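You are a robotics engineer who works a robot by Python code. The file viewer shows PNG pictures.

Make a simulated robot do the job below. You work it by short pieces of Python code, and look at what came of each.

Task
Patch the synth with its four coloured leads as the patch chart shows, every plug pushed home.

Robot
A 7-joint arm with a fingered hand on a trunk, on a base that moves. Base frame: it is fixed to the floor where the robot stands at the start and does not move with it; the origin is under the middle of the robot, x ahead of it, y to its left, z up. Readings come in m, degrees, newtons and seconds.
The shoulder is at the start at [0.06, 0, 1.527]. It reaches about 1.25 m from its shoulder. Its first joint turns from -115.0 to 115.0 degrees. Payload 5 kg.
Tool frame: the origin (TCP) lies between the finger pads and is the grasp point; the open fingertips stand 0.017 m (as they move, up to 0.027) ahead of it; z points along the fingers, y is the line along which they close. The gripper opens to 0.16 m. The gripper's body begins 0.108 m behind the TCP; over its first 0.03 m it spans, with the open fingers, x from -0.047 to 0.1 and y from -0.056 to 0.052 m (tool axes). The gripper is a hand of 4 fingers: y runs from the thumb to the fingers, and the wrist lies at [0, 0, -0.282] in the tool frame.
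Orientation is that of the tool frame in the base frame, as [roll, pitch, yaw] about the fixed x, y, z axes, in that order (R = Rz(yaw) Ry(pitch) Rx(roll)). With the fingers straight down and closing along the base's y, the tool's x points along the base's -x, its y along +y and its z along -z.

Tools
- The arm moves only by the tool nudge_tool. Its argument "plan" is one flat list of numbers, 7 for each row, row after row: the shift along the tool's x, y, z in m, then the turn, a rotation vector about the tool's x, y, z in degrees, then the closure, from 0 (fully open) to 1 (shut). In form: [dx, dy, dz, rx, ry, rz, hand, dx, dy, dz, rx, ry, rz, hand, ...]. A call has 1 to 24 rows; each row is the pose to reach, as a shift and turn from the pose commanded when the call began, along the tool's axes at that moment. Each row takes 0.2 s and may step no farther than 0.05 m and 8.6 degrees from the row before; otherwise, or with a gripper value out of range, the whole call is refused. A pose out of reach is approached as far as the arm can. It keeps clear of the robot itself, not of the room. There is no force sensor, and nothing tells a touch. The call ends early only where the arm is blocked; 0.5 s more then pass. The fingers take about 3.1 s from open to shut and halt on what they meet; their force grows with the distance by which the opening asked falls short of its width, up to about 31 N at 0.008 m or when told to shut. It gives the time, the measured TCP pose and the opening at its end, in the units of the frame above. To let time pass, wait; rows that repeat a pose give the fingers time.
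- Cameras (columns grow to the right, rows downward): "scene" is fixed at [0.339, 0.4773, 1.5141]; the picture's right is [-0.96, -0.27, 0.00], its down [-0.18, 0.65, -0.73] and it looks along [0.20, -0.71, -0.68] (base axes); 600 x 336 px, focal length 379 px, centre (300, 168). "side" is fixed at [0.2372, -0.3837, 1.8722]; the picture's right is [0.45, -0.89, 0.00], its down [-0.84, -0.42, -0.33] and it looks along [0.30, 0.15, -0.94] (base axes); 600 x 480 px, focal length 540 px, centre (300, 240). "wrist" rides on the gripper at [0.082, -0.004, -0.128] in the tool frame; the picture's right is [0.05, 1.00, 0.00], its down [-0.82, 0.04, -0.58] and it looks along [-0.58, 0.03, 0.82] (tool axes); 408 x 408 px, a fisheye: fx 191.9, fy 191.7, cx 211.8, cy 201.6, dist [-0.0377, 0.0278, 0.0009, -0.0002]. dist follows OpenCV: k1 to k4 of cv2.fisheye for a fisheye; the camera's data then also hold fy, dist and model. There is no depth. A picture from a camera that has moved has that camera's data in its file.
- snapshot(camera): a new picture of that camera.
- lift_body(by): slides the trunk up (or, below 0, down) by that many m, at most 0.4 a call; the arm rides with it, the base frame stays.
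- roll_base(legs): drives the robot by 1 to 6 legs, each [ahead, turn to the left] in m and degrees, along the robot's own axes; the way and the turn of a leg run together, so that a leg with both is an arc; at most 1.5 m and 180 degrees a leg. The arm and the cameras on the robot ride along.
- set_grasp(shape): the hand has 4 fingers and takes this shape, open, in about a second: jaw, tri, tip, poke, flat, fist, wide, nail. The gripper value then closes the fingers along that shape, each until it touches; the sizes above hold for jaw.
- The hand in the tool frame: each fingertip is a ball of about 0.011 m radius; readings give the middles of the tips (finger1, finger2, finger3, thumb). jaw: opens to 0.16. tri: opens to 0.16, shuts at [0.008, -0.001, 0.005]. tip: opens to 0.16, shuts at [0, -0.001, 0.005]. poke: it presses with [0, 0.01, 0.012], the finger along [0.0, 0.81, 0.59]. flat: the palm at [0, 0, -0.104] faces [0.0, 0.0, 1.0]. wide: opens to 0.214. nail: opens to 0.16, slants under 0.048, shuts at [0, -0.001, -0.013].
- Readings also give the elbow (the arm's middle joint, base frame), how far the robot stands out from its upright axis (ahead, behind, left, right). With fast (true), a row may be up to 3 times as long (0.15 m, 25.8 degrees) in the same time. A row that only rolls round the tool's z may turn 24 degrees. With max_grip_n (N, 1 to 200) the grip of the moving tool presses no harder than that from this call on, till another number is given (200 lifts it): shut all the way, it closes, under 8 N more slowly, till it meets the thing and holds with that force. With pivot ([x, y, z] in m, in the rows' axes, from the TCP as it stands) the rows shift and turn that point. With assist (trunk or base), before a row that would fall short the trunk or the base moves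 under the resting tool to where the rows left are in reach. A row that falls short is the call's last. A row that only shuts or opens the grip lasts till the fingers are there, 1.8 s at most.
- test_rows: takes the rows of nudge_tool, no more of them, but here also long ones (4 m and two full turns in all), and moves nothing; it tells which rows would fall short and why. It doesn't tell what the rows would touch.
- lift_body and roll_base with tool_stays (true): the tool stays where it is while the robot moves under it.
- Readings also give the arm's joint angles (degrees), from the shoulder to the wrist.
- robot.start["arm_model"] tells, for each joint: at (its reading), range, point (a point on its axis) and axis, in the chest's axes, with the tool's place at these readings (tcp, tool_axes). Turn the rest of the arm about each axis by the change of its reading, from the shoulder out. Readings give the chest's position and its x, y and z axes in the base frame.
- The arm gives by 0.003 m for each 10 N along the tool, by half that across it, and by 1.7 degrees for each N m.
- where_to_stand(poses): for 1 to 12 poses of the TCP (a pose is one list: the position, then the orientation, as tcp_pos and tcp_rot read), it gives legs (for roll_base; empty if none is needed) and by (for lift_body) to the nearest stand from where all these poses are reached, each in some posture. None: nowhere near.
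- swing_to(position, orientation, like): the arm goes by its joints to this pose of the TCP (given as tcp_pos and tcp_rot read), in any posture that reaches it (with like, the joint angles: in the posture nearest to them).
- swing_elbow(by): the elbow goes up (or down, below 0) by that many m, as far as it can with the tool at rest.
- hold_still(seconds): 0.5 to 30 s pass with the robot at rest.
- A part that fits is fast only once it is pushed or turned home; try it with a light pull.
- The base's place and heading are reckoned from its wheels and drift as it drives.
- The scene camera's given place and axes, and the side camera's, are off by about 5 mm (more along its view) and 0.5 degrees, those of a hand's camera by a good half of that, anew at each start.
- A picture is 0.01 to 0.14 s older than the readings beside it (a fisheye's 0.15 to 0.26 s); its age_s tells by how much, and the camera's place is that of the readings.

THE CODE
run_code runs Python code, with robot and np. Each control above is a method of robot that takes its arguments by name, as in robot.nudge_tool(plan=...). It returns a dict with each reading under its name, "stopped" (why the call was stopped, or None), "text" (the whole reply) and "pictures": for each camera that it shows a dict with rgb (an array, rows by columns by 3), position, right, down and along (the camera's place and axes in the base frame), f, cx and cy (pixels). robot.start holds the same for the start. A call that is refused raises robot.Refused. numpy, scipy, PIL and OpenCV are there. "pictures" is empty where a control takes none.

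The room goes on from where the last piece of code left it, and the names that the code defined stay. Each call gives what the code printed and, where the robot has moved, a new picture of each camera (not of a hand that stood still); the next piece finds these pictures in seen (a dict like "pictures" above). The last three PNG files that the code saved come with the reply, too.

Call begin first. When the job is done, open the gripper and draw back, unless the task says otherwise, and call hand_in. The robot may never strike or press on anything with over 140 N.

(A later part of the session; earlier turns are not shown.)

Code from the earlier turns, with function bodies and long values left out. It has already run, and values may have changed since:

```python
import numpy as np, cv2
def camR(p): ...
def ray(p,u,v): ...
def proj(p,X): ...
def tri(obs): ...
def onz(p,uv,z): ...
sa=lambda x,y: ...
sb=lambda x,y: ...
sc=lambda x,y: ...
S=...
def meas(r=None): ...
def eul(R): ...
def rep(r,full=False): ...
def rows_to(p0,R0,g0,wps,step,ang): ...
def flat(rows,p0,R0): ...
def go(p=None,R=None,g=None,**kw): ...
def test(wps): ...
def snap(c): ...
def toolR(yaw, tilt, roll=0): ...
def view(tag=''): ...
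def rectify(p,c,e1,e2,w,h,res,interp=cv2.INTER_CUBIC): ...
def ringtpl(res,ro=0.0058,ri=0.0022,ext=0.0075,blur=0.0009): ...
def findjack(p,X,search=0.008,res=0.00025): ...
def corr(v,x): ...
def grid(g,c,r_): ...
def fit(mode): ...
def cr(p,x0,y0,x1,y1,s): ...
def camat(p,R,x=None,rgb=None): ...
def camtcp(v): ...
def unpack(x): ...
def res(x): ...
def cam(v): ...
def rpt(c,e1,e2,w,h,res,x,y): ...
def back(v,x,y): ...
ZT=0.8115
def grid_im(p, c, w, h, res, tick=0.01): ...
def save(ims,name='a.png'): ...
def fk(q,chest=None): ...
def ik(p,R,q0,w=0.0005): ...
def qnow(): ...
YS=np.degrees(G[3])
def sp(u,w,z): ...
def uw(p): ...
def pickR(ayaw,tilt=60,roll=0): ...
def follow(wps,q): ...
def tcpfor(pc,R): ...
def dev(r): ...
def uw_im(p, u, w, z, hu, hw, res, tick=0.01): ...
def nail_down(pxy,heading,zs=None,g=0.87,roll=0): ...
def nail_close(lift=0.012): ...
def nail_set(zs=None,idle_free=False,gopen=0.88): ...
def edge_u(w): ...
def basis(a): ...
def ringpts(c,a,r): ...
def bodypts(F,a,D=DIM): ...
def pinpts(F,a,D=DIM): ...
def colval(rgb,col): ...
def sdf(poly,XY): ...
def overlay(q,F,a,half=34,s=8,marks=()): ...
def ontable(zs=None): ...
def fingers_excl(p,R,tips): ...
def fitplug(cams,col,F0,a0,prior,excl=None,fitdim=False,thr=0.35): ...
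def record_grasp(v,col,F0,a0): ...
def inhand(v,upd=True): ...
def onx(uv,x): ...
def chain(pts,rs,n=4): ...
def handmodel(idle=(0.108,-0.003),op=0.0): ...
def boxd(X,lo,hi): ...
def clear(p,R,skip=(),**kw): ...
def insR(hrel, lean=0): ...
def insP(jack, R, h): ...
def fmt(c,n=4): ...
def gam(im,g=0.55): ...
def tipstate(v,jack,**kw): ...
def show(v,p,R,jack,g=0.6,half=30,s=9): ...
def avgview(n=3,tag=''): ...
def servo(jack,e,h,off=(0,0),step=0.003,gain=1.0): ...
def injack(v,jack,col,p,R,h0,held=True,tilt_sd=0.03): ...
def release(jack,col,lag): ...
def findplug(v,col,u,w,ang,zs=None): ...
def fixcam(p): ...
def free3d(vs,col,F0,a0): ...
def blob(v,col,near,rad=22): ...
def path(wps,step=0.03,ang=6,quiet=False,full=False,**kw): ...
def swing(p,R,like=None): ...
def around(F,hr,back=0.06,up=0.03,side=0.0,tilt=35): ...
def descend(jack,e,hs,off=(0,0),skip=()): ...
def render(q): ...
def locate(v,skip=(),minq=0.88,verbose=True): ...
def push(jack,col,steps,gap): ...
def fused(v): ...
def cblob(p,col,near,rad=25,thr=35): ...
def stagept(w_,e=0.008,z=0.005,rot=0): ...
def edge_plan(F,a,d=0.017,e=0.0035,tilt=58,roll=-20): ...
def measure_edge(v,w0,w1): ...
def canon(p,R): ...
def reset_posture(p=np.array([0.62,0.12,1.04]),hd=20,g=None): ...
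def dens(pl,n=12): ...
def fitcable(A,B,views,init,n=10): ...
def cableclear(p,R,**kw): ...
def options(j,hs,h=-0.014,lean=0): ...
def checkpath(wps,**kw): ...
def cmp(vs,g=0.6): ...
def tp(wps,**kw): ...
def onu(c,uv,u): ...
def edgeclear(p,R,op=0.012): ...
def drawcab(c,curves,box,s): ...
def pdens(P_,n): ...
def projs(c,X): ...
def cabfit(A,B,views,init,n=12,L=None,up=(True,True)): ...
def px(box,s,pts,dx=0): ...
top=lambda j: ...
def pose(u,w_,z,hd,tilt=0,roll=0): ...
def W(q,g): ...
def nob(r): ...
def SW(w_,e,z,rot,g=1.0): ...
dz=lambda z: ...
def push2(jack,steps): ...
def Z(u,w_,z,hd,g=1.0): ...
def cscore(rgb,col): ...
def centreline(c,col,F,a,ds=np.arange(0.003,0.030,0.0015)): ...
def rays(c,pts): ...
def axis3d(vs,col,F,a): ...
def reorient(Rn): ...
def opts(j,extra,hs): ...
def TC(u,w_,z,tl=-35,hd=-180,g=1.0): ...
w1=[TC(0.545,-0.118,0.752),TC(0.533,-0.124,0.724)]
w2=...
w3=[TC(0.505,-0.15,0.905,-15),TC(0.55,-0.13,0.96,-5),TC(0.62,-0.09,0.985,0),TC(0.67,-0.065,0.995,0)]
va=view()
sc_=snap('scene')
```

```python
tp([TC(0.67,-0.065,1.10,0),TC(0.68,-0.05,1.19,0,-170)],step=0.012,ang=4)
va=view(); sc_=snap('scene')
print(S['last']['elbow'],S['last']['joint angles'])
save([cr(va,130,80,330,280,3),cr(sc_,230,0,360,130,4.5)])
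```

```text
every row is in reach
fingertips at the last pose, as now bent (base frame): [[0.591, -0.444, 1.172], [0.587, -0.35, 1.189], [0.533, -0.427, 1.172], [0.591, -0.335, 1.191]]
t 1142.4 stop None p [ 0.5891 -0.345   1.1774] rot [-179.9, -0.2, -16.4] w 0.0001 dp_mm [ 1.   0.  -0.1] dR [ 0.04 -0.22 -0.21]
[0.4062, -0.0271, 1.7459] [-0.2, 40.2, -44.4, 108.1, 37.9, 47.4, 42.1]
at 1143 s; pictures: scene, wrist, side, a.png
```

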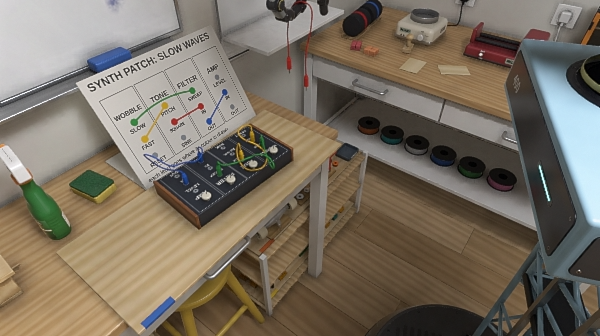

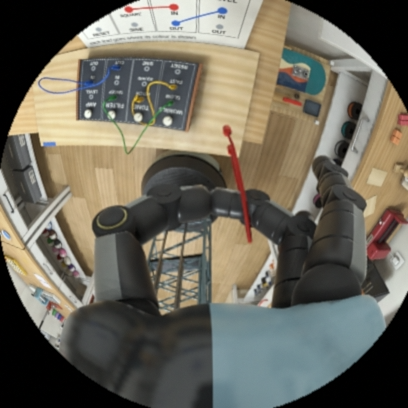

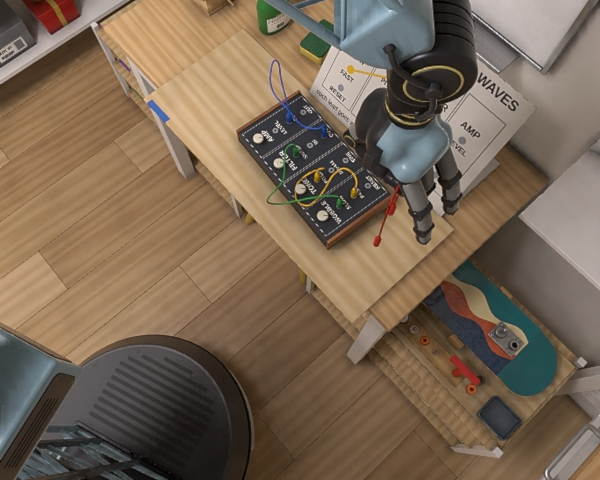

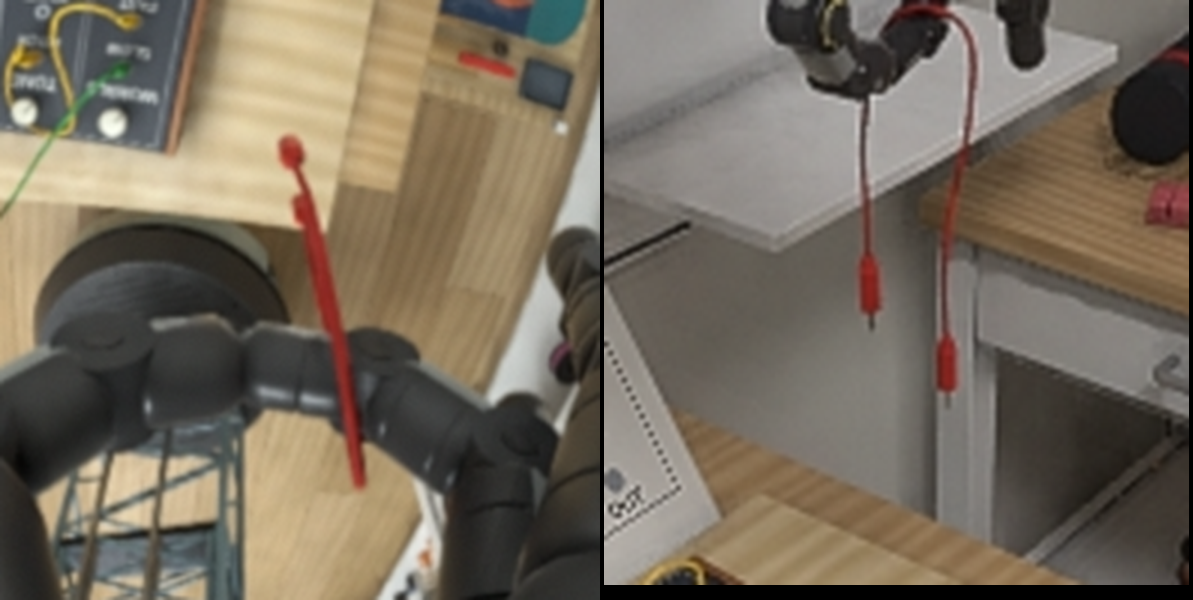

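```python
tp([TC(0.68,0.15,1.19,0,-100)],step=0.012,ang=4)
tp([TC(0.67,0.38,1.19,0,-30),TC(0.66,0.385,1.12,0,0)],step=0.012,ang=4)
robot.hold_still(seconds=3)
va=view(); sc_=snap('scene'); sd_=snap('side')
print(S['last']['elbow'],S['last']['joint angles'])
```

```text
every row is in reach
fingertips at the last pose, as now bent (base frame): [[0.77, -0.197, 1.172], [0.68, -0.169, 1.189], [0.734, -0.245, 1.172], [0.667, -0.159, 1.191]]
t 1147.3 stop None p [ 0.6767 -0.1662  1.1778] rot [-180.0, -0.3, 53.9] w 0.0001 dp_mm [ 0.3 -0.7  0.3] dR [ 0.24 -0.18  0.09]
every row is in reach
fingertips at the last pose, as now bent (base frame): [[0.777, 0.152, 1.102], [0.764, 0.059, 1.119], [0.83, 0.125, 1.102], [0.757, 0.044, 1.121]]
t 1154.0 stop None p [0.7637 0.055  1.1063] rot [180.0, 0.2, 153.6] w 0.0001 dp_mm [ 1.5  0.8 -1.2] dR [-0.09 -0.18 -0.21]
[0.433, 0.0347, 1.7145] [-5.4, 43.6, -1.4, 96.5, 1.4, 39.8, -60.4]
at 1158 s; pictures: scene, wrist, side
```

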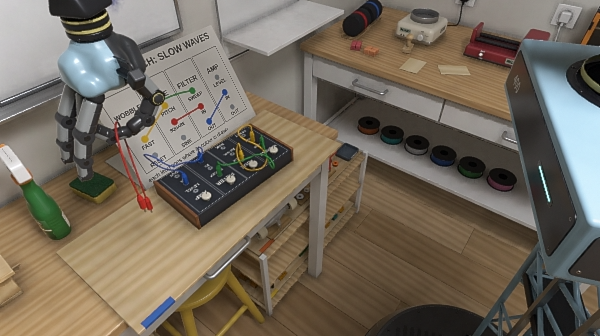

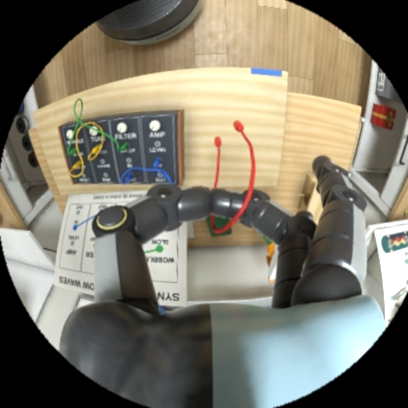

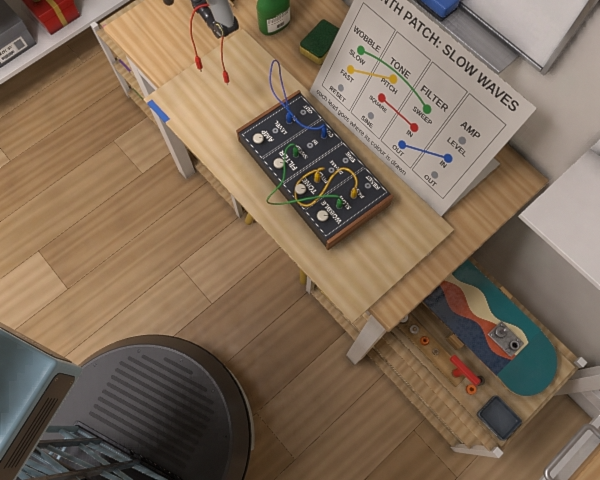

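```python
c=cam(va); sd2=fixcam(sd_)
for nm,a_,b_ in (('r1',(198,63),(239,127)),('r2',(226,77),(218,142))):
    X=tri([(sd2,np.array(a_,float)),(c,np.array(b_,float))]); print(nm,uw(X[0]),X[1])
print(uw(S['p']))
```

```text
r1 [0.6346 0.4219 0.9785] [0.0023426014231435984, 0.003249456698675574]
r2 [0.6761 0.3976 0.9257] [0.1596170733467925, 0.19015775565882823]
[0.66   0.385  1.1075]
at 1158 s; pictures: none, as the robot has not moved
```

```python
wps=[TC(0.714,0.39,1.06,0,0),TC(0.714,0.39,1.03,0,0),TC(0.65,0.375,0.982,0,0),TC(0.655,0.43,0.955,0,0),TC(0.66,0.48,0.905,0,0),TC(0.66,0.505,0.85,0,0)]
print(checkpath([(a_,b_) for a_,b_,c_ in wps]))
tp(wps,step=0.01,ang=4)
va=view(); sc_=snap('scene'); sd_=snap('side')
print(S['last']['elbow'],S['last']['joint angles'])
```

```text
clear: f2-board 9 thumb-board 10 f1-board 18 thumb~blue 51 f2~blue 72 thumb-synth 99
0.009000000000000018
every row is in reach
fingertips at the last pose, as now bent (base frame): [[0.829, 0.259, 0.832], [0.817, 0.166, 0.849], [0.883, 0.233, 0.832], [0.81, 0.152, 0.851]]
t 1167.0 stop None p [0.8137 0.1596 0.8379] rot [180.0, 0.2, 153.5] w 0.0001 dp_mm [-1.4 -2.2  0.4] dR [-0.09 -0.18 -0.31]
[0.5369, 0.1076, 1.4878] [-12.9, 73.1, -1.4, 75.0, 2.5, 31.8, -53.3]
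at 1168 s; pictures: scene, wrist, side
```

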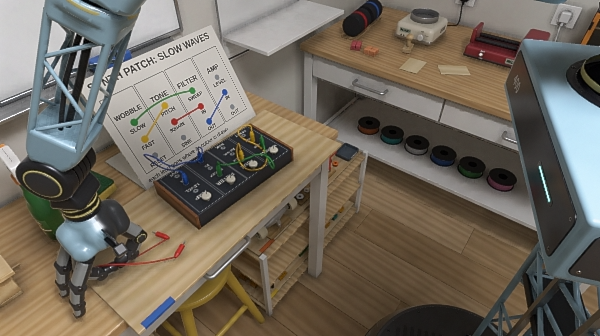

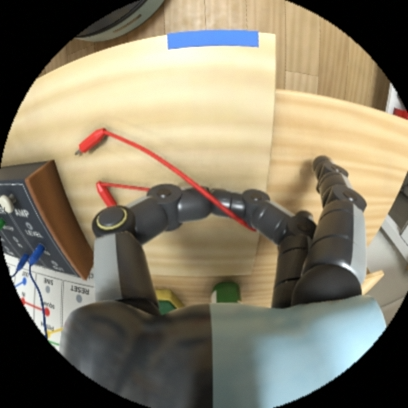

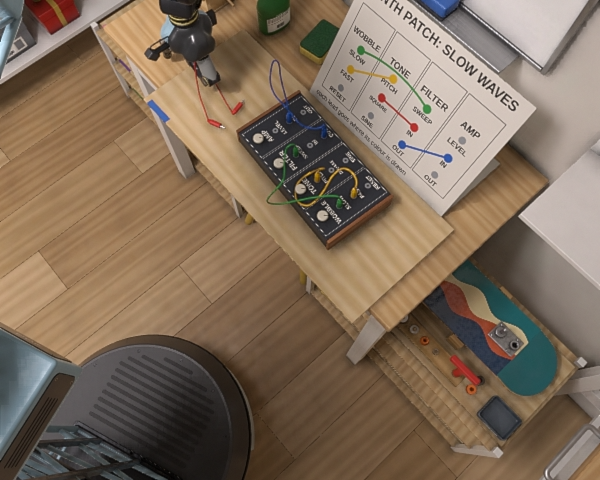

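```python
R0=S['R'].copy()
for g,w_,z in ((0.8,0.492,0.845),(0.6,0.477,0.86),(0.45,0.467,0.868)):
    go(p=sp(0.66,w_,z),g=g); robot.hold_still(seconds=0.5)
va=view()
path([(sp(0.66,0.467,0.90),R0,0.45),(sp(0.66,0.46,0.95),R0,0.45)],step=0.01)
v=avgview(2)
save([cr(va,60,100,360,300,2.5),uw_im(cam(v),0.66,0.46,ZT+0.005,0.22,0.26,0.0004)])
```

```text
t 1168.4 stop None p [0.808  0.1491 0.8446] rot [179.9, 0.2, 153.5] w 0.0252 dp_mm [-1.4 -1.1 -0.4] dR [ 0.   -0.22 -0.31]
t 1169.7 stop None p [0.8019 0.1358 0.8599] rot [179.9, 0.3, 153.5] w 0.0561 dp_mm [-0.9 -0.9 -0.1] dR [-0.04 -0.31 -0.31]
t 1170.9 stop None p [0.8002 0.1271 0.8675] rot [179.9, 0.2, 153.5] w 0.0855 dp_mm [ 1.8 -0.6 -0.5] dR [ 0.   -0.22 -0.31]
t 1174.4 stop None p [0.7942 0.1197 0.9491] rot [179.9, 0.2, 153.5] w 0.0866 dp_mm [-1.1 -1.8 -0.9] dR [ 0.   -0.22 -0.31]
at 1175 s; pictures: scene, wrist, side, a.png
```

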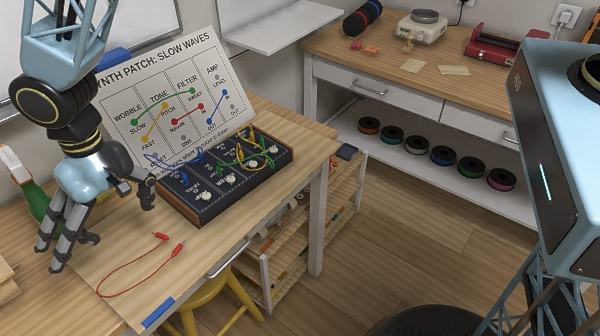

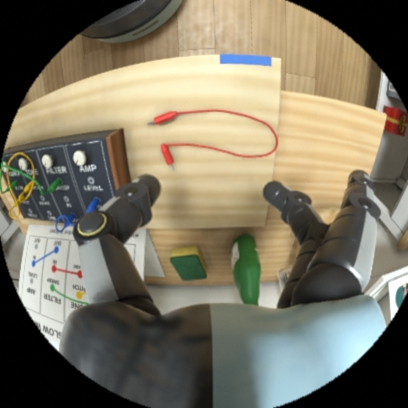

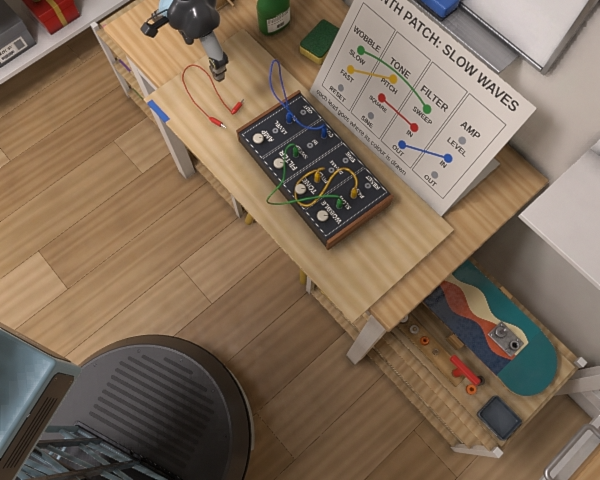

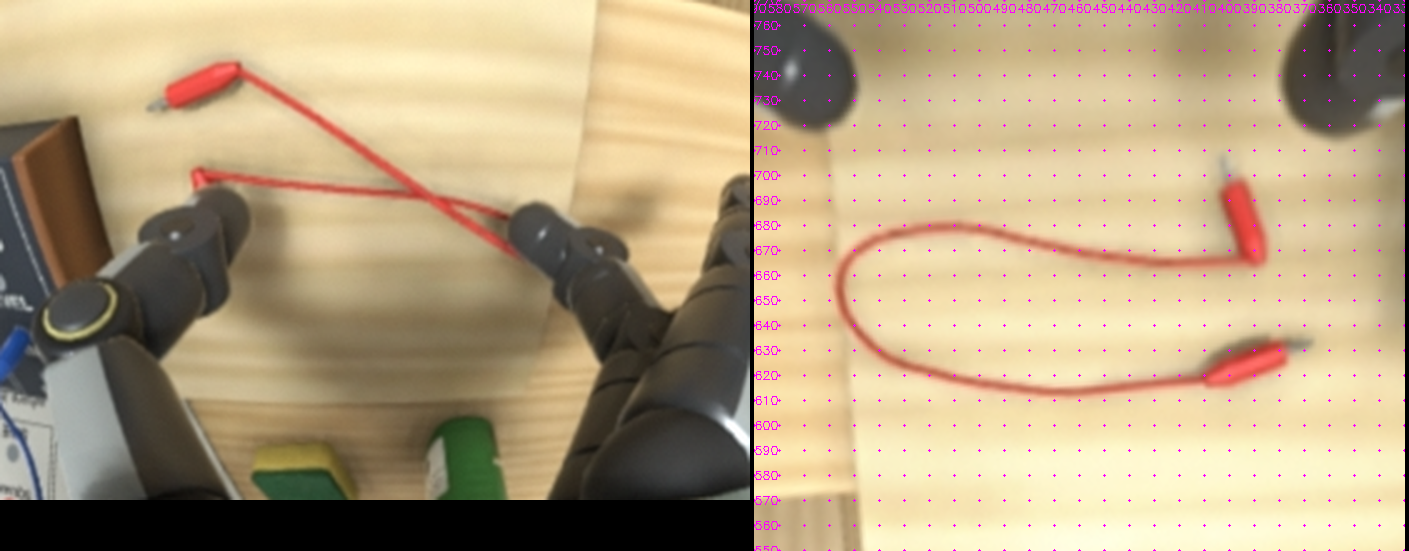

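```python
robot.set_grasp(shape='tip'); S['g']=0
tp([W((0.63,0.42,0.96,55,0),0.6),W((0.62,0.40,0.93,105,0),0.88),W((0.622,0.395,0.875,105,0),0.88)],step=0.02,ang=7)
v=avgview(3); print(S['last']['elbow'],S['last']['joint angles'])
F1,a1,an1,im1=findplug(v,'r',0.629,0.378,-70)
nl=np.cross([0,0,1.0],a1)
c0=uw(F1-a1*0.021-nl*0.002); print(c0)
save([im1])
```

```text
every row is in reach
fingertips at the last pose, as now bent (base frame): [[0.603, 0.075, 0.895], [0.643, 0.097, 0.873], [0.615, 0.133, 0.895], [0.821, 0.062, 0.875]]
t 1180.1 stop None p [0.7278 0.0823 0.8796] rot [179.9, 0.0, -101.2] w 0.0194 dp_mm [-3.7  2.2 -0.4] dR [ 0.02  0.1  -0.01]
[0.5286, -0.0313, 1.5637] [5.5, 64.5, 16.7, 95.5, -37.0, 25.6, -132.8]
face [0.6263 0.38   0.8165] dir -69.8 bias 0.54
[0.6172 0.399  0.8165]
at 1181 s; pictures: scene, wrist, side, a.png
```

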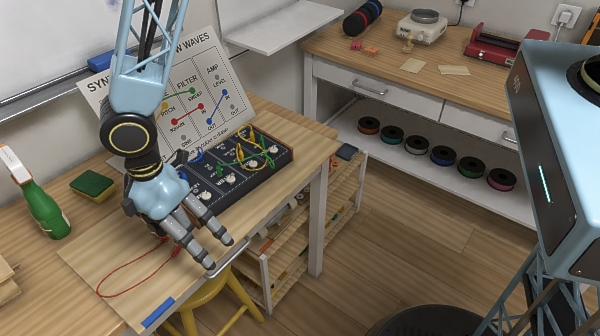

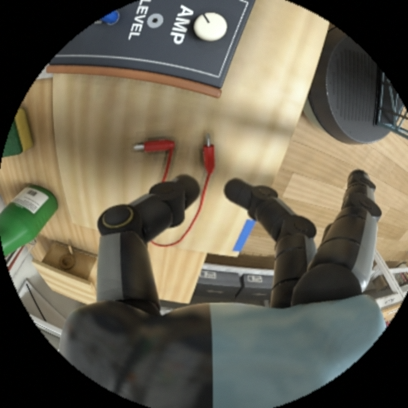

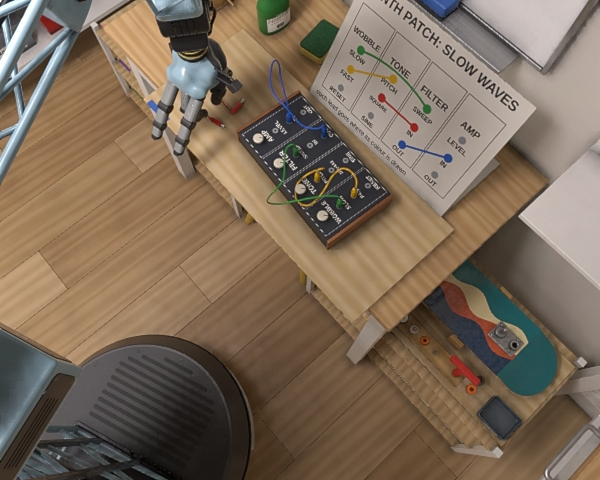

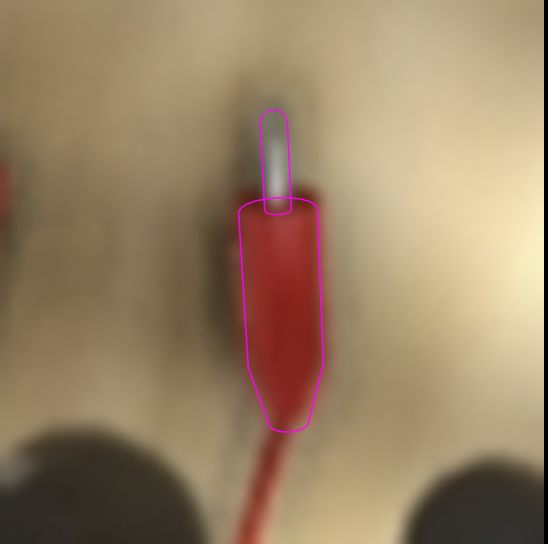

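```python
c0=uw(F1-a1*0.019-nl*0.002); hd=an1+180
tp([W((c0[0],c0[1],ZT+0.03,hd,0),0.905),W((c0[0],c0[1],ZT+0.0135,hd,0),0.905)],step=0.006)
ims=[cr(view(),140,110,290,260,3.5)]
c1=(c0[0]-0.031,c0[1]-0.006)
tp([W((c1[0],c1[1],ZT+0.0135,hd-8,0),0.905)],step=0.003)
ims.append(cr(view(),140,110,290,260,3.5))
tp([W((c1[0]+0.002,c1[1],ZT+0.016,hd-8,0),0.905),W((c1[0]+0.002,c1[1],ZT+0.09,hd-8,0),0.88)],step=0.012)
robot.set_grasp(shape='nail'); S['g']=0
go(g=0.8); robot.hold_still(seconds=1.0)
tp([W((c1[0]+0.002,c1[1],0.87,100,0),0.8)],step=0.012)
v=avgview(3)
ims.append(cr(v,140,110,290,260,3.5))
save(ims)
F,a,an,im=findplug(v,'r',c1[0]+0.004,c1[1]-0.018,-82)
save([im],'c.png')
```

```text
every row is in reach
fingertips at the last pose, as now bent (base frame): [[0.602, 0.067, 0.845], [0.709, 0.086, 0.824], [0.607, 0.127, 0.845], [0.751, 0.081, 0.826]]
t 1182.8 stop None p [0.7287 0.0856 0.831 ] rot [179.8, -0.1, -96.1] w 0.0155 dp_mm [-0.   1.8  1. ] dR [-0.08  0.21 -0.11]
every row is in reach
fingertips at the last pose, as now bent (base frame): [[0.569, 0.093, 0.845], [0.681, 0.096, 0.824], [0.584, 0.151, 0.845], [0.717, 0.087, 0.826]]
t 1186.0 stop None p [0.6976 0.0928 0.8314] rot [-179.9, 0.1, -103.6] w 0.0145 dp_mm [-0.7  0.6  1.4] dR [ 0.07 -0.12  0.39]
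every row is in reach
fingertips at the last pose, as now bent (base frame): [[0.571, 0.092, 0.921], [0.682, 0.096, 0.9], [0.586, 0.151, 0.921], [0.72, 0.086, 0.901]]
t 1188.7 stop None p [0.7003 0.0913 0.9072] rot [-179.9, 0.1, -103.7] w 0.019 dp_mm [ 0.2 -0.   0.7] dR [ 0.07 -0.12  0.29]
t 1192.7 stop None p [0.7005 0.0913 0.9072] rot [-179.9, 0.0, -104.2] w 0.0331 dp_mm [ 0.4 -0.   0.7] dR [-0.02 -0.1  -0.21]
every row is in reach
fingertips at the last pose, as now bent (base frame): [[0.573, 0.097, 0.888], [0.675, 0.099, 0.887], [0.588, 0.155, 0.89], [0.728, 0.083, 0.889]]
t 1194.8 stop None p [0.7004 0.0902 0.8764] rot [179.9, 0.0, -105.9] w 0.0326 dp_mm [ 0.3 -1.1  1.4] dR [0.03 0.1  0.29]
face [0.5892 0.3712 0.8165] dir -95.3 bias 0.39
at 1195 s; pictures: scene, wrist, side, a.png, c.png
```

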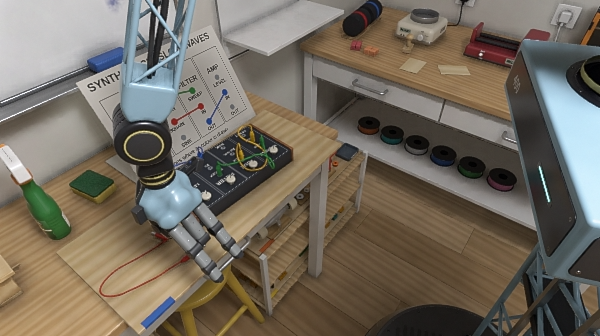

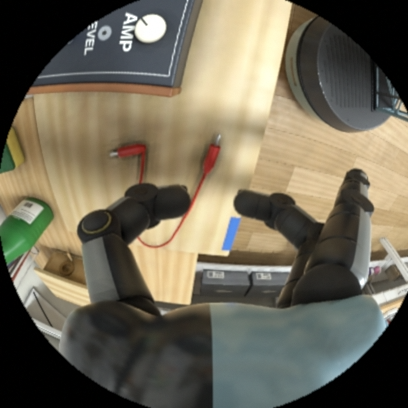

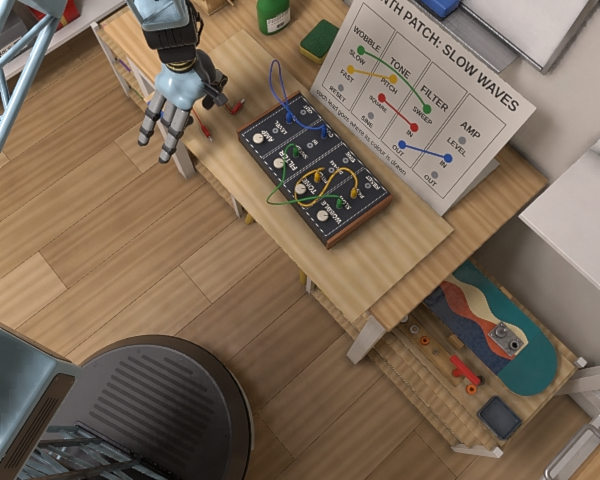

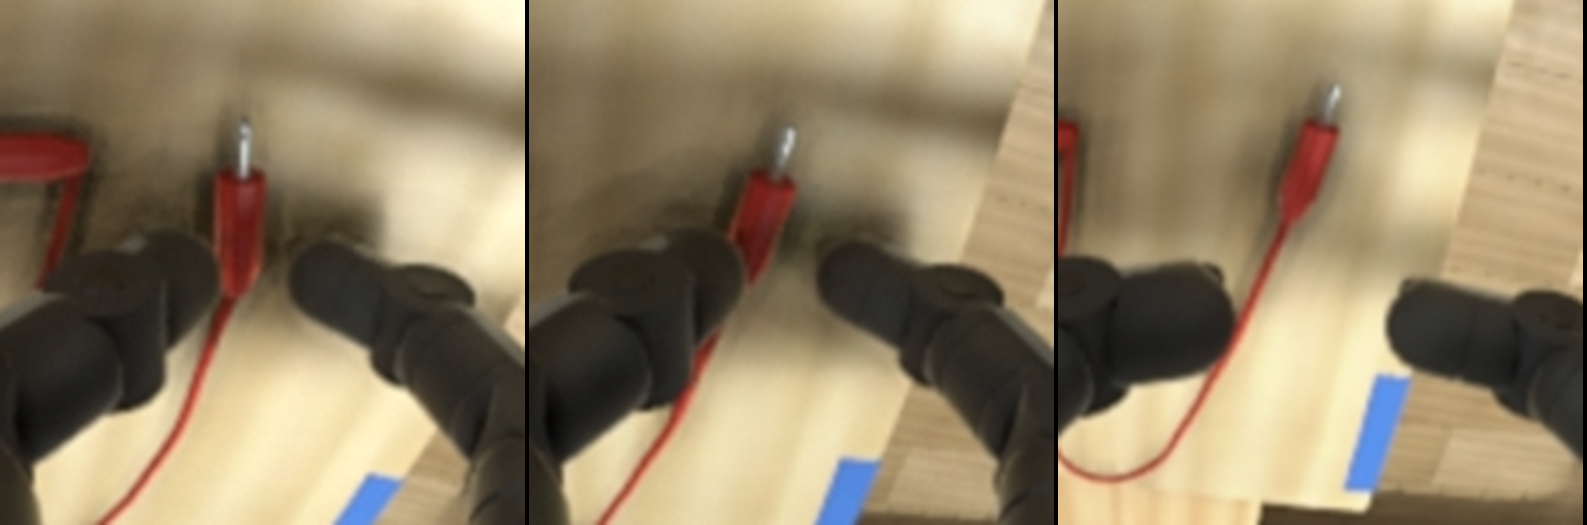

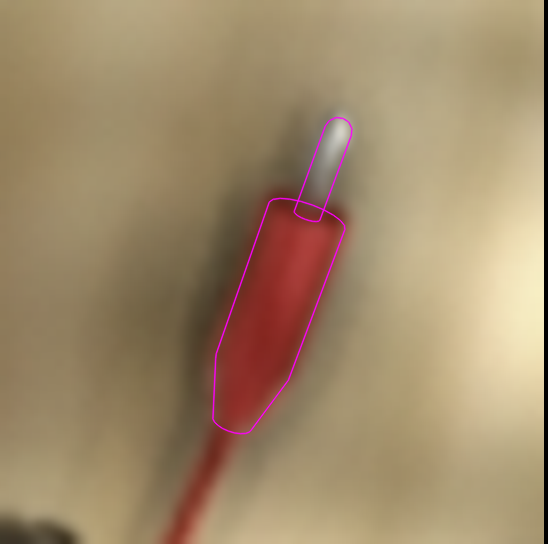

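```python
nail_down(F-a*0.013,YS+an+180+3,g=0.87)
va=view()
nail_close(0.012)
vb=view()
save([cr(va,120,130,300,240,4.5),cr(vb,120,130,300,240,4.5)])
```

```text
down [ 0.2  0.6 -0.2] [-0.04  0.14  0.25] 0.0206 None
shut [0.2 0.7 0.1] [0.09 0.18 0.25] 0.0039 [[0.0302, 0.1069, -0.0007], [0.0001, 0.011, -0.0123], [-0.0301, 0.0998, 0.0023], [0.0, -0.0164, -0.0135]]
lift [-1.9  0.3  0.1] [0.05 0.09 0.25] 0.0033 [[0.029, 0.0995, 0.0018], [0.0001, 0.011, -0.0123], [-0.0301, 0.0998, 0.0023], [0.0, -0.0164, -0.0135]]
at 1206 s; pictures: scene, wrist, side, a.png
```

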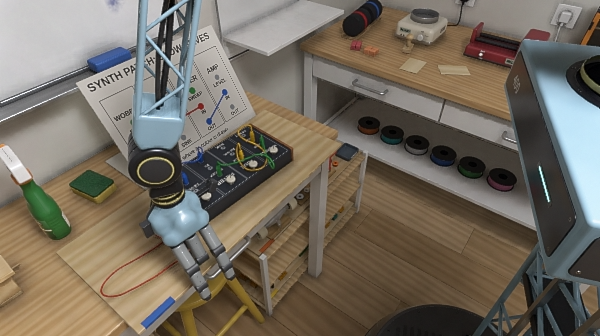

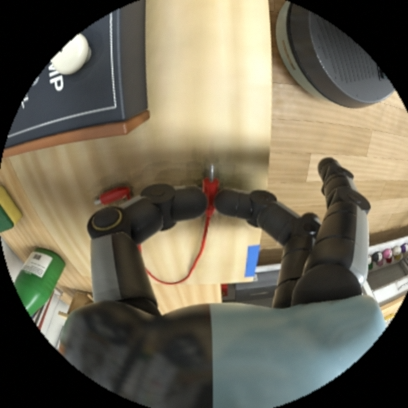

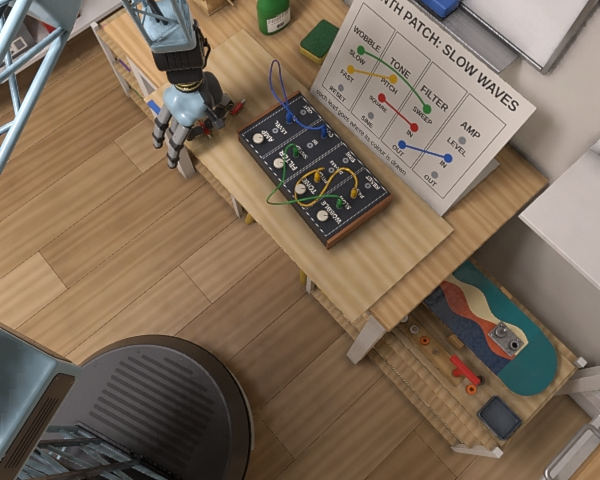

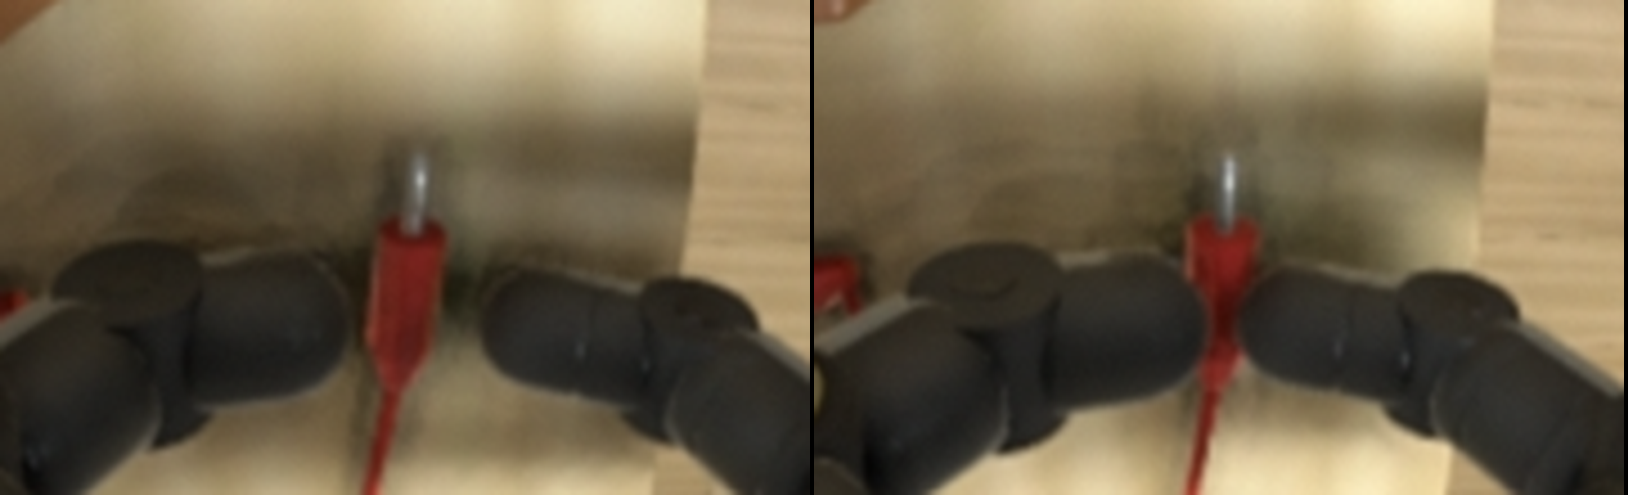

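```python
tp([SW(0.365,0.012,0.012,5),SW(0.365,0.011,0.007,33)],step=0.006,ang=4)
vb=view()
tp([SW(0.365,0.009,0.005,3),SW(0.365,0.0085,0.001,3)],step=0.004,ang=4)
vc=avgview(2)
print(S['last']['elbow'],S['last']['gripper_width'],S['last']['joint angles'])
ims=[cr(x,150,140,270,270,3.5) for x in (vb,vc)]
for g in (0.95,0.90,0.86):
    go(g=g); robot.hold_still(seconds=0.5)
    if g!=0.90: ims.append(cr(view(),150,140,270,270,3.5))
save(ims)
```

```text
every row is in reach
fingertips at the last pose, as now bent (base frame): [[0.562, 0.035, 0.816], [0.642, 0.082, 0.83], [0.549, 0.093, 0.816], [0.669, 0.087, 0.832]]
t 1209.5 stop None p [0.6546 0.0849 0.8198] rot [179.9, -0.2, -78.3] w 0.0033 dp_mm [1.2 0.6 1.3] dR [-0.22  0.06  0.09]
every row is in reach
fingertips at the last pose, as now bent (base frame): [[0.547, 0.089, 0.81], [0.64, 0.09, 0.824], [0.565, 0.146, 0.81], [0.666, 0.081, 0.826]]
t 1212.3 stop None p [0.6504 0.0865 0.8124] rot [179.9, 0.0, -108.4] w 0.0022 dp_mm [-0.8  0.3 -0.1] dR [ 0.03  0.09 -0.01]
[0.5377, 0.0177, 1.5383] 0.0022 [-1.8, 67.0, 7.9, 103.5, -37.0, 12.2, -120.4]
t 1214.2 stop None p [0.6502 0.0865 0.8125] rot [179.9, -0.1, -108.4] w 0.0093 dp_mm [-1.   0.3  0. ] dR [-0.06  0.13 -0.01]
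t 1215.8 stop None p [0.6502 0.0865 0.8125] rot [179.9, -0.1, -108.4] w 0.0145 dp_mm [-1.   0.3  0. ] dR [-0.06  0.13 -0.01]
t 1216.9 stop None p [0.6502 0.0865 0.8125] rot [179.9, -0.1, -108.4] w 0.0202 dp_mm [-1.   0.3  0. ] dR [-0.06  0.13 -0.01]
at 1218 s; pictures: scene, wrist, side, a.png
```

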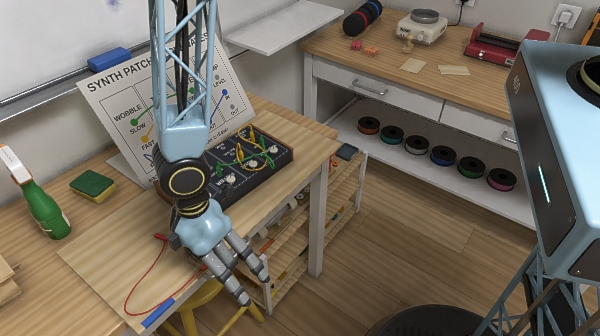

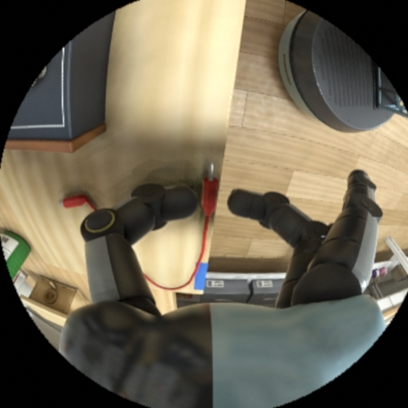

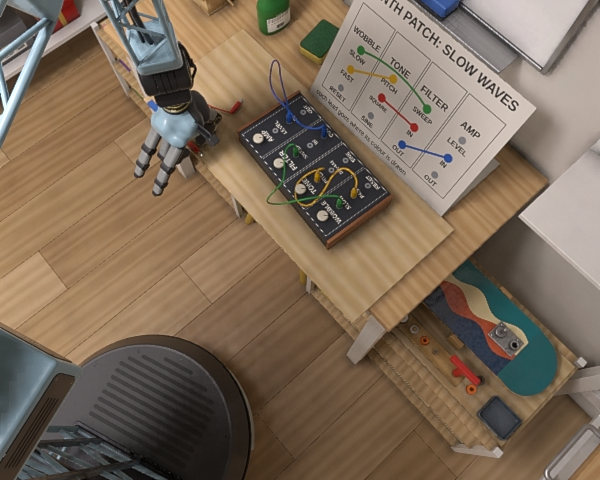

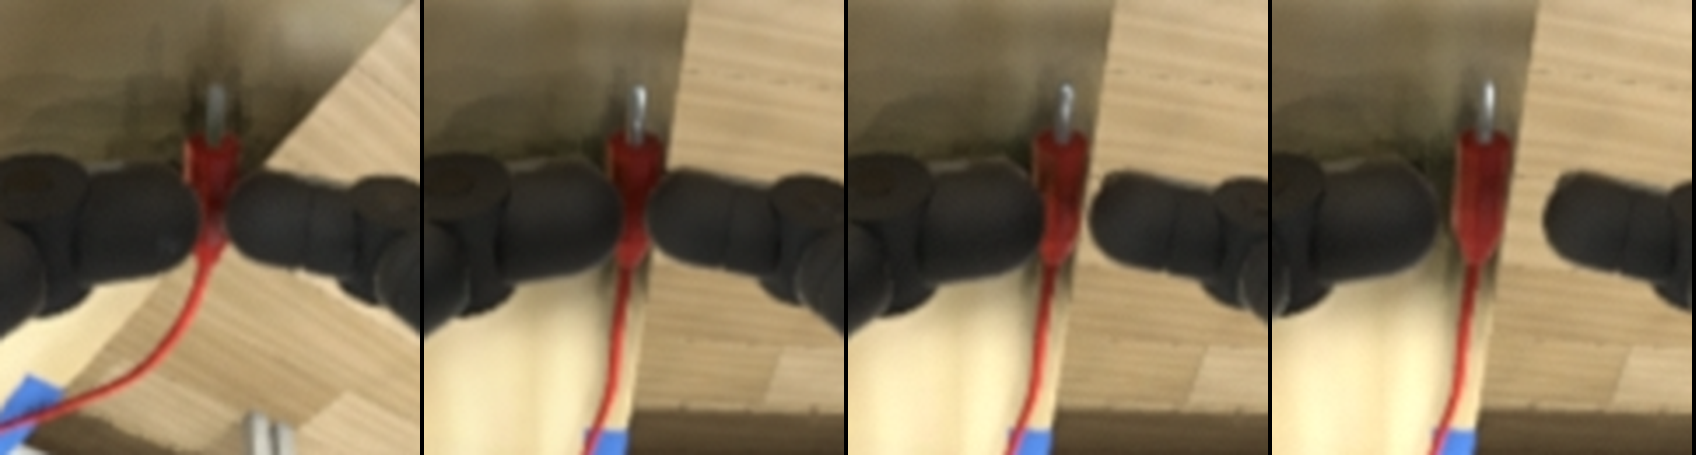

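```python
go(g=0.82)
tp([SW(0.365,0.0085,0.02,3,0.82),SW(0.365,0.0085,0.05,3,0.8)])
v=view()
F,a,an,im=findplug(v,'r',0.547,0.352,-86)
print(uw(F),an)
save([im])
```

```text
t 1218.7 stop None p [0.6502 0.0865 0.8125] rot [179.9, -0.1, -108.4] w 0.0276 dp_mm [-1.   0.3  0. ] dR [-0.06  0.13 -0.01]
every row is in reach
fingertips at the last pose, as now bent (base frame): [[0.524, 0.097, 0.876], [0.627, 0.094, 0.873], [0.542, 0.154, 0.876], [0.677, 0.078, 0.875]]
t 1219.9 stop None p [0.6524 0.0864 0.8604] rot [179.9, 0.0, -108.3] w 0.0312 dp_mm [ 1.2  0.2 -1.1] dR [0.03 0.09 0.09]
face [0.5483 0.354  0.8165] dir -83.0 bias 0.53
[0.5483 0.354  0.8165] -83.04176589433918
at 1220 s; pictures: scene, wrist, side, a.png
```

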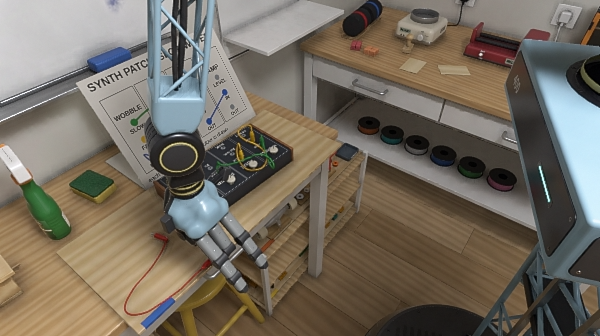

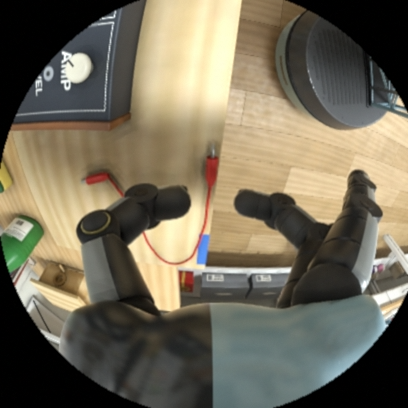

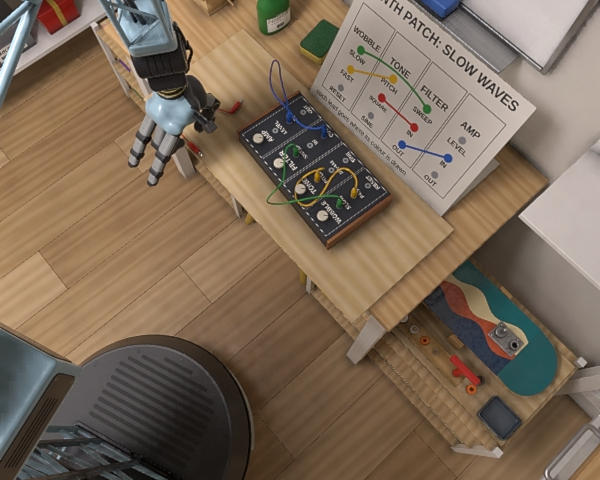

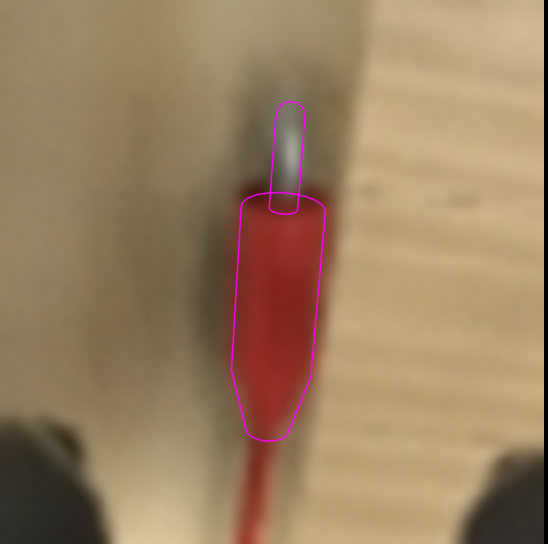

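```python
print(measure_edge(v,0.30,0.42))
print('plug from edge', (uw(F-a*0.018)[0]-edge_u(uw(F-a*0.018)[1]))*1000)
tp([(sp(0.55,0.365,1.0),S['R'],0.8)])
robot.set_grasp(shape='tip'); S['g']=0; go(g=0.8)
pc,Rp=edge_plan(F,a,d=0.018,e=0.003)
print(uw(pc), S['last']['arm_joints'] if 'arm_joints' in S['last'] else S['last'].keys())
r=test([(sp(0.55,0.36,1.0),toolR(YS+60,-20)),(tcpfor(pc+dz(0.10),Rp),Rp),(tcpfor(pc+dz(0.035),Rp),Rp),(tcpfor(pc+dz(-0.003),Rp),Rp)])
print(r['text'])
```

```text
[ 0.4 -0.2  0.6  0.8  1.2  6.   6.2]
plug from edge 7.4009868953965885
every row is in reach
fingertips at the last pose, as now bent (base frame): [[0.527, 0.095, 1.015], [0.629, 0.093, 1.012], [0.545, 0.153, 1.015], [0.682, 0.075, 1.014]]
t 1221.9 stop None p [0.6566 0.0835 1.0009] rot [179.9, -0.1, -108.4] w 0.0312 dp_mm [ 2.  -1.3  0.9] dR [-0.06  0.13 -0.01]
t 1226.0 stop None p [0.6562 0.0831 1.001 ] rot [179.9, -0.1, -108.4] w 0.0324 dp_mm [ 1.6 -1.7  1. ] dR [-0.06  0.13 -0.01]
edge distance 7.4 mm, plug to edge angle 2.2
[0.5417 0.3713 0.8175] dict_keys(['stopped', 'text', 't', 'tcp_pos', 'tcp_rot', 'gripper_width', 'shape', 'fingertips', 'joint angles', 'elbow', "joints allow a turn about the tool's z of", 'trunk travel left (down, up)', 'robot x, y, heading', 'stands out', 'chest position', 'chest axes', 'pictures'])
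every row is in reach
fingertips at the last pose, as now bent (base frame): [[0.529, 0.138, 0.805], [0.627, 0.101, 0.805], [0.555, 0.163, 0.757], [0.675, 0.085, 0.825]]
every row is in reach
fingertips at the last pose, as now bent (base frame): [[0.529, 0.138, 0.805], [0.627, 0.101, 0.805], [0.555, 0.163, 0.757], [0.675, 0.085, 0.825]]
at 1226 s; pictures: scene, wrist, side
```

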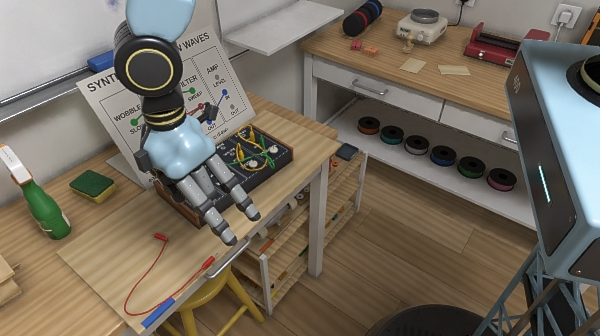

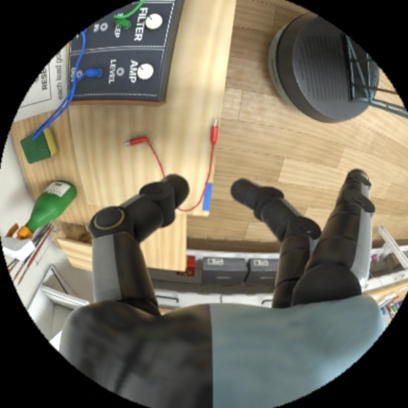

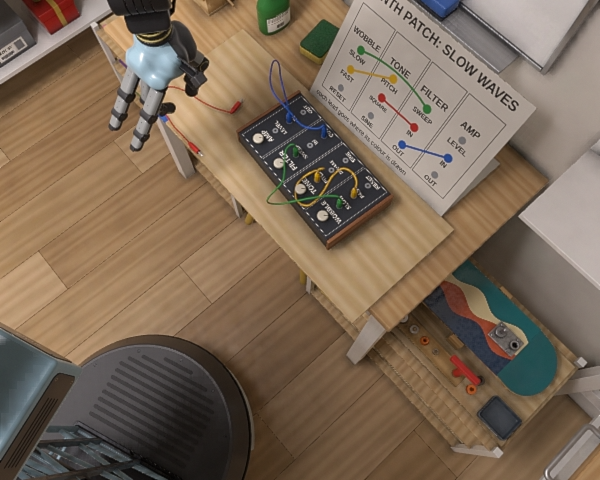

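```python
tp([(sp(0.55,0.36,1.0),toolR(YS+60,-20),0.8),(tcpfor(pc+dz(0.10),Rp),Rp,0.8)])
print(S['last']['joint angles'],S['last']['elbow'])
tp([(tcpfor(pc+dz(0.035),Rp),Rp,0.79)])
v=avgview(2)
F,a,an,im=findplug(v,'r',uw(F)[0],uw(F)[1],an)
print(measure_edge(v,0.28,0.38))
save([im])
print(S['last']['joint angles'],S['last']['elbow'])
```

```text
every row is in reach
fingertips at the last pose, as now bent (base frame): [[0.529, 0.138, 0.908], [0.627, 0.101, 0.908], [0.555, 0.163, 0.86], [0.675, 0.085, 0.928]]
t 1229.9 stop None p [0.6497 0.0993 0.9198] rot [-145.5, -53.0, -139.1] w 0.0327 dp_mm [-0.   0.6  0.2] dR [-0.12  0.12 -0.16]
[-33.6, 75.8, -7.1, 81.8, -39.1, 71.6, -89.4] [0.4758, 0.2675, 1.4664]
every row is in reach
fingertips at the last pose, as now bent (base frame): [[0.529, 0.138, 0.843], [0.626, 0.102, 0.843], [0.555, 0.164, 0.795], [0.674, 0.086, 0.862]]
t 1231.0 stop None p [0.648  0.101  0.8546] rot [-145.3, -53.0, -139.2] w 0.0342 dp_mm [-1.7  2.3 -0. ] dR [-0.21  0.04 -0.1 ]
face [0.549  0.352  0.8165] dir -82.6 bias 0.50
[-0.8 -2.2 -0.8  0.   5.   4.   5.4]
[-33.3, 82.9, -6.8, 75.7, -39.0, 71.2, -88.3] [0.48, 0.2708, 1.4022]
at 1232 s; pictures: scene, wrist, side, a.png
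```

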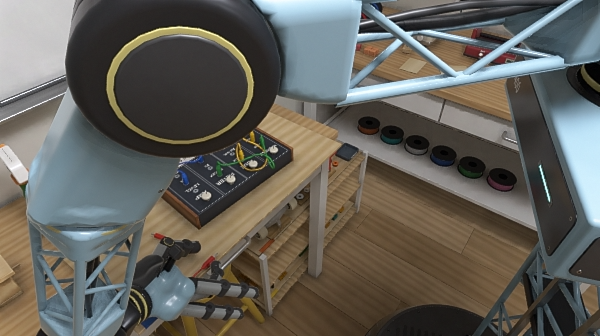

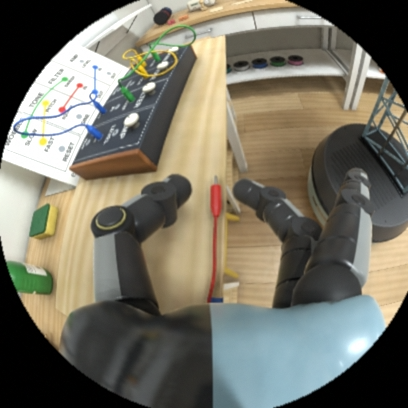

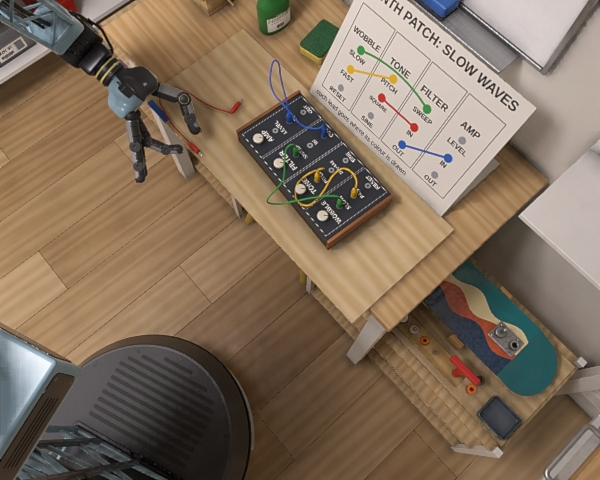

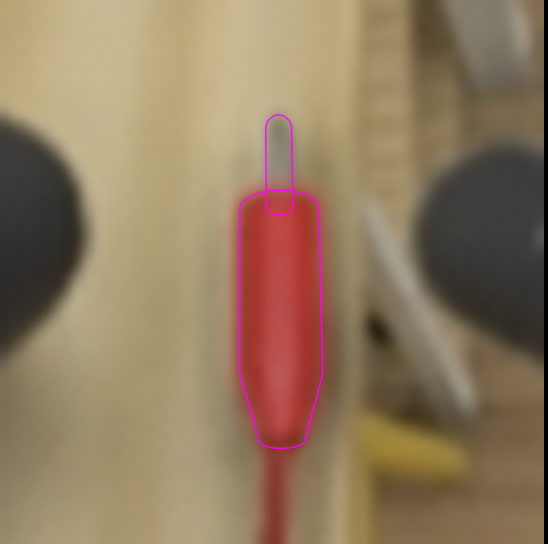

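```python
pc,Rp=edge_plan(F,a,d=0.018,e=0.003)
tp([(tcpfor(pc+dz(0.012),Rp),Rp,0.79),(tcpfor(pc+dz(-0.003),Rp),Rp,0.79)],step=0.008)
v=view(); ims=[cr(v,150,130,280,260,4)]
go(tcpfor(pc+dz(-0.002),Rp),g=0.84,max_grip_n=5); v=view(); ims.append(cr(v,150,130,280,260,4))
go(tcpfor(pc+dz(-0.001),Rp),g=0.88,max_grip_n=5); v=view(); ims.append(cr(v,150,130,280,260,4))
save(ims)
```

```text
edge distance 7.8 mm, plug to edge angle 2.6
every row is in reach
fingertips at the last pose, as now bent (base frame): [[0.528, 0.135, 0.805], [0.624, 0.1, 0.804], [0.553, 0.161, 0.757], [0.675, 0.084, 0.825]]
t 1233.0 stop None p [0.6474 0.097  0.8156] rot [-145.4, -53.0, -138.8] w 0.0343 dp_mm [-1.5  0.3 -1. ] dR [-0.16  0.08 -0.23]
t 1235.0 stop None p [0.6473 0.097  0.8156] rot [-145.4, -52.9, -138.6] w 0.0247 dp_mm [-1.6  0.3 -2. ] dR [-0.1   0.   -0.03]
t 1236.5 stop None p [0.6482 0.097  0.8179] rot [-145.4, -52.9, -138.6] w 0.0197 dp_mm [-0.7  0.3 -0.7] dR [-0.1   0.   -0.03]
at 1237 s; pictures: scene, wrist, side, a.png
```

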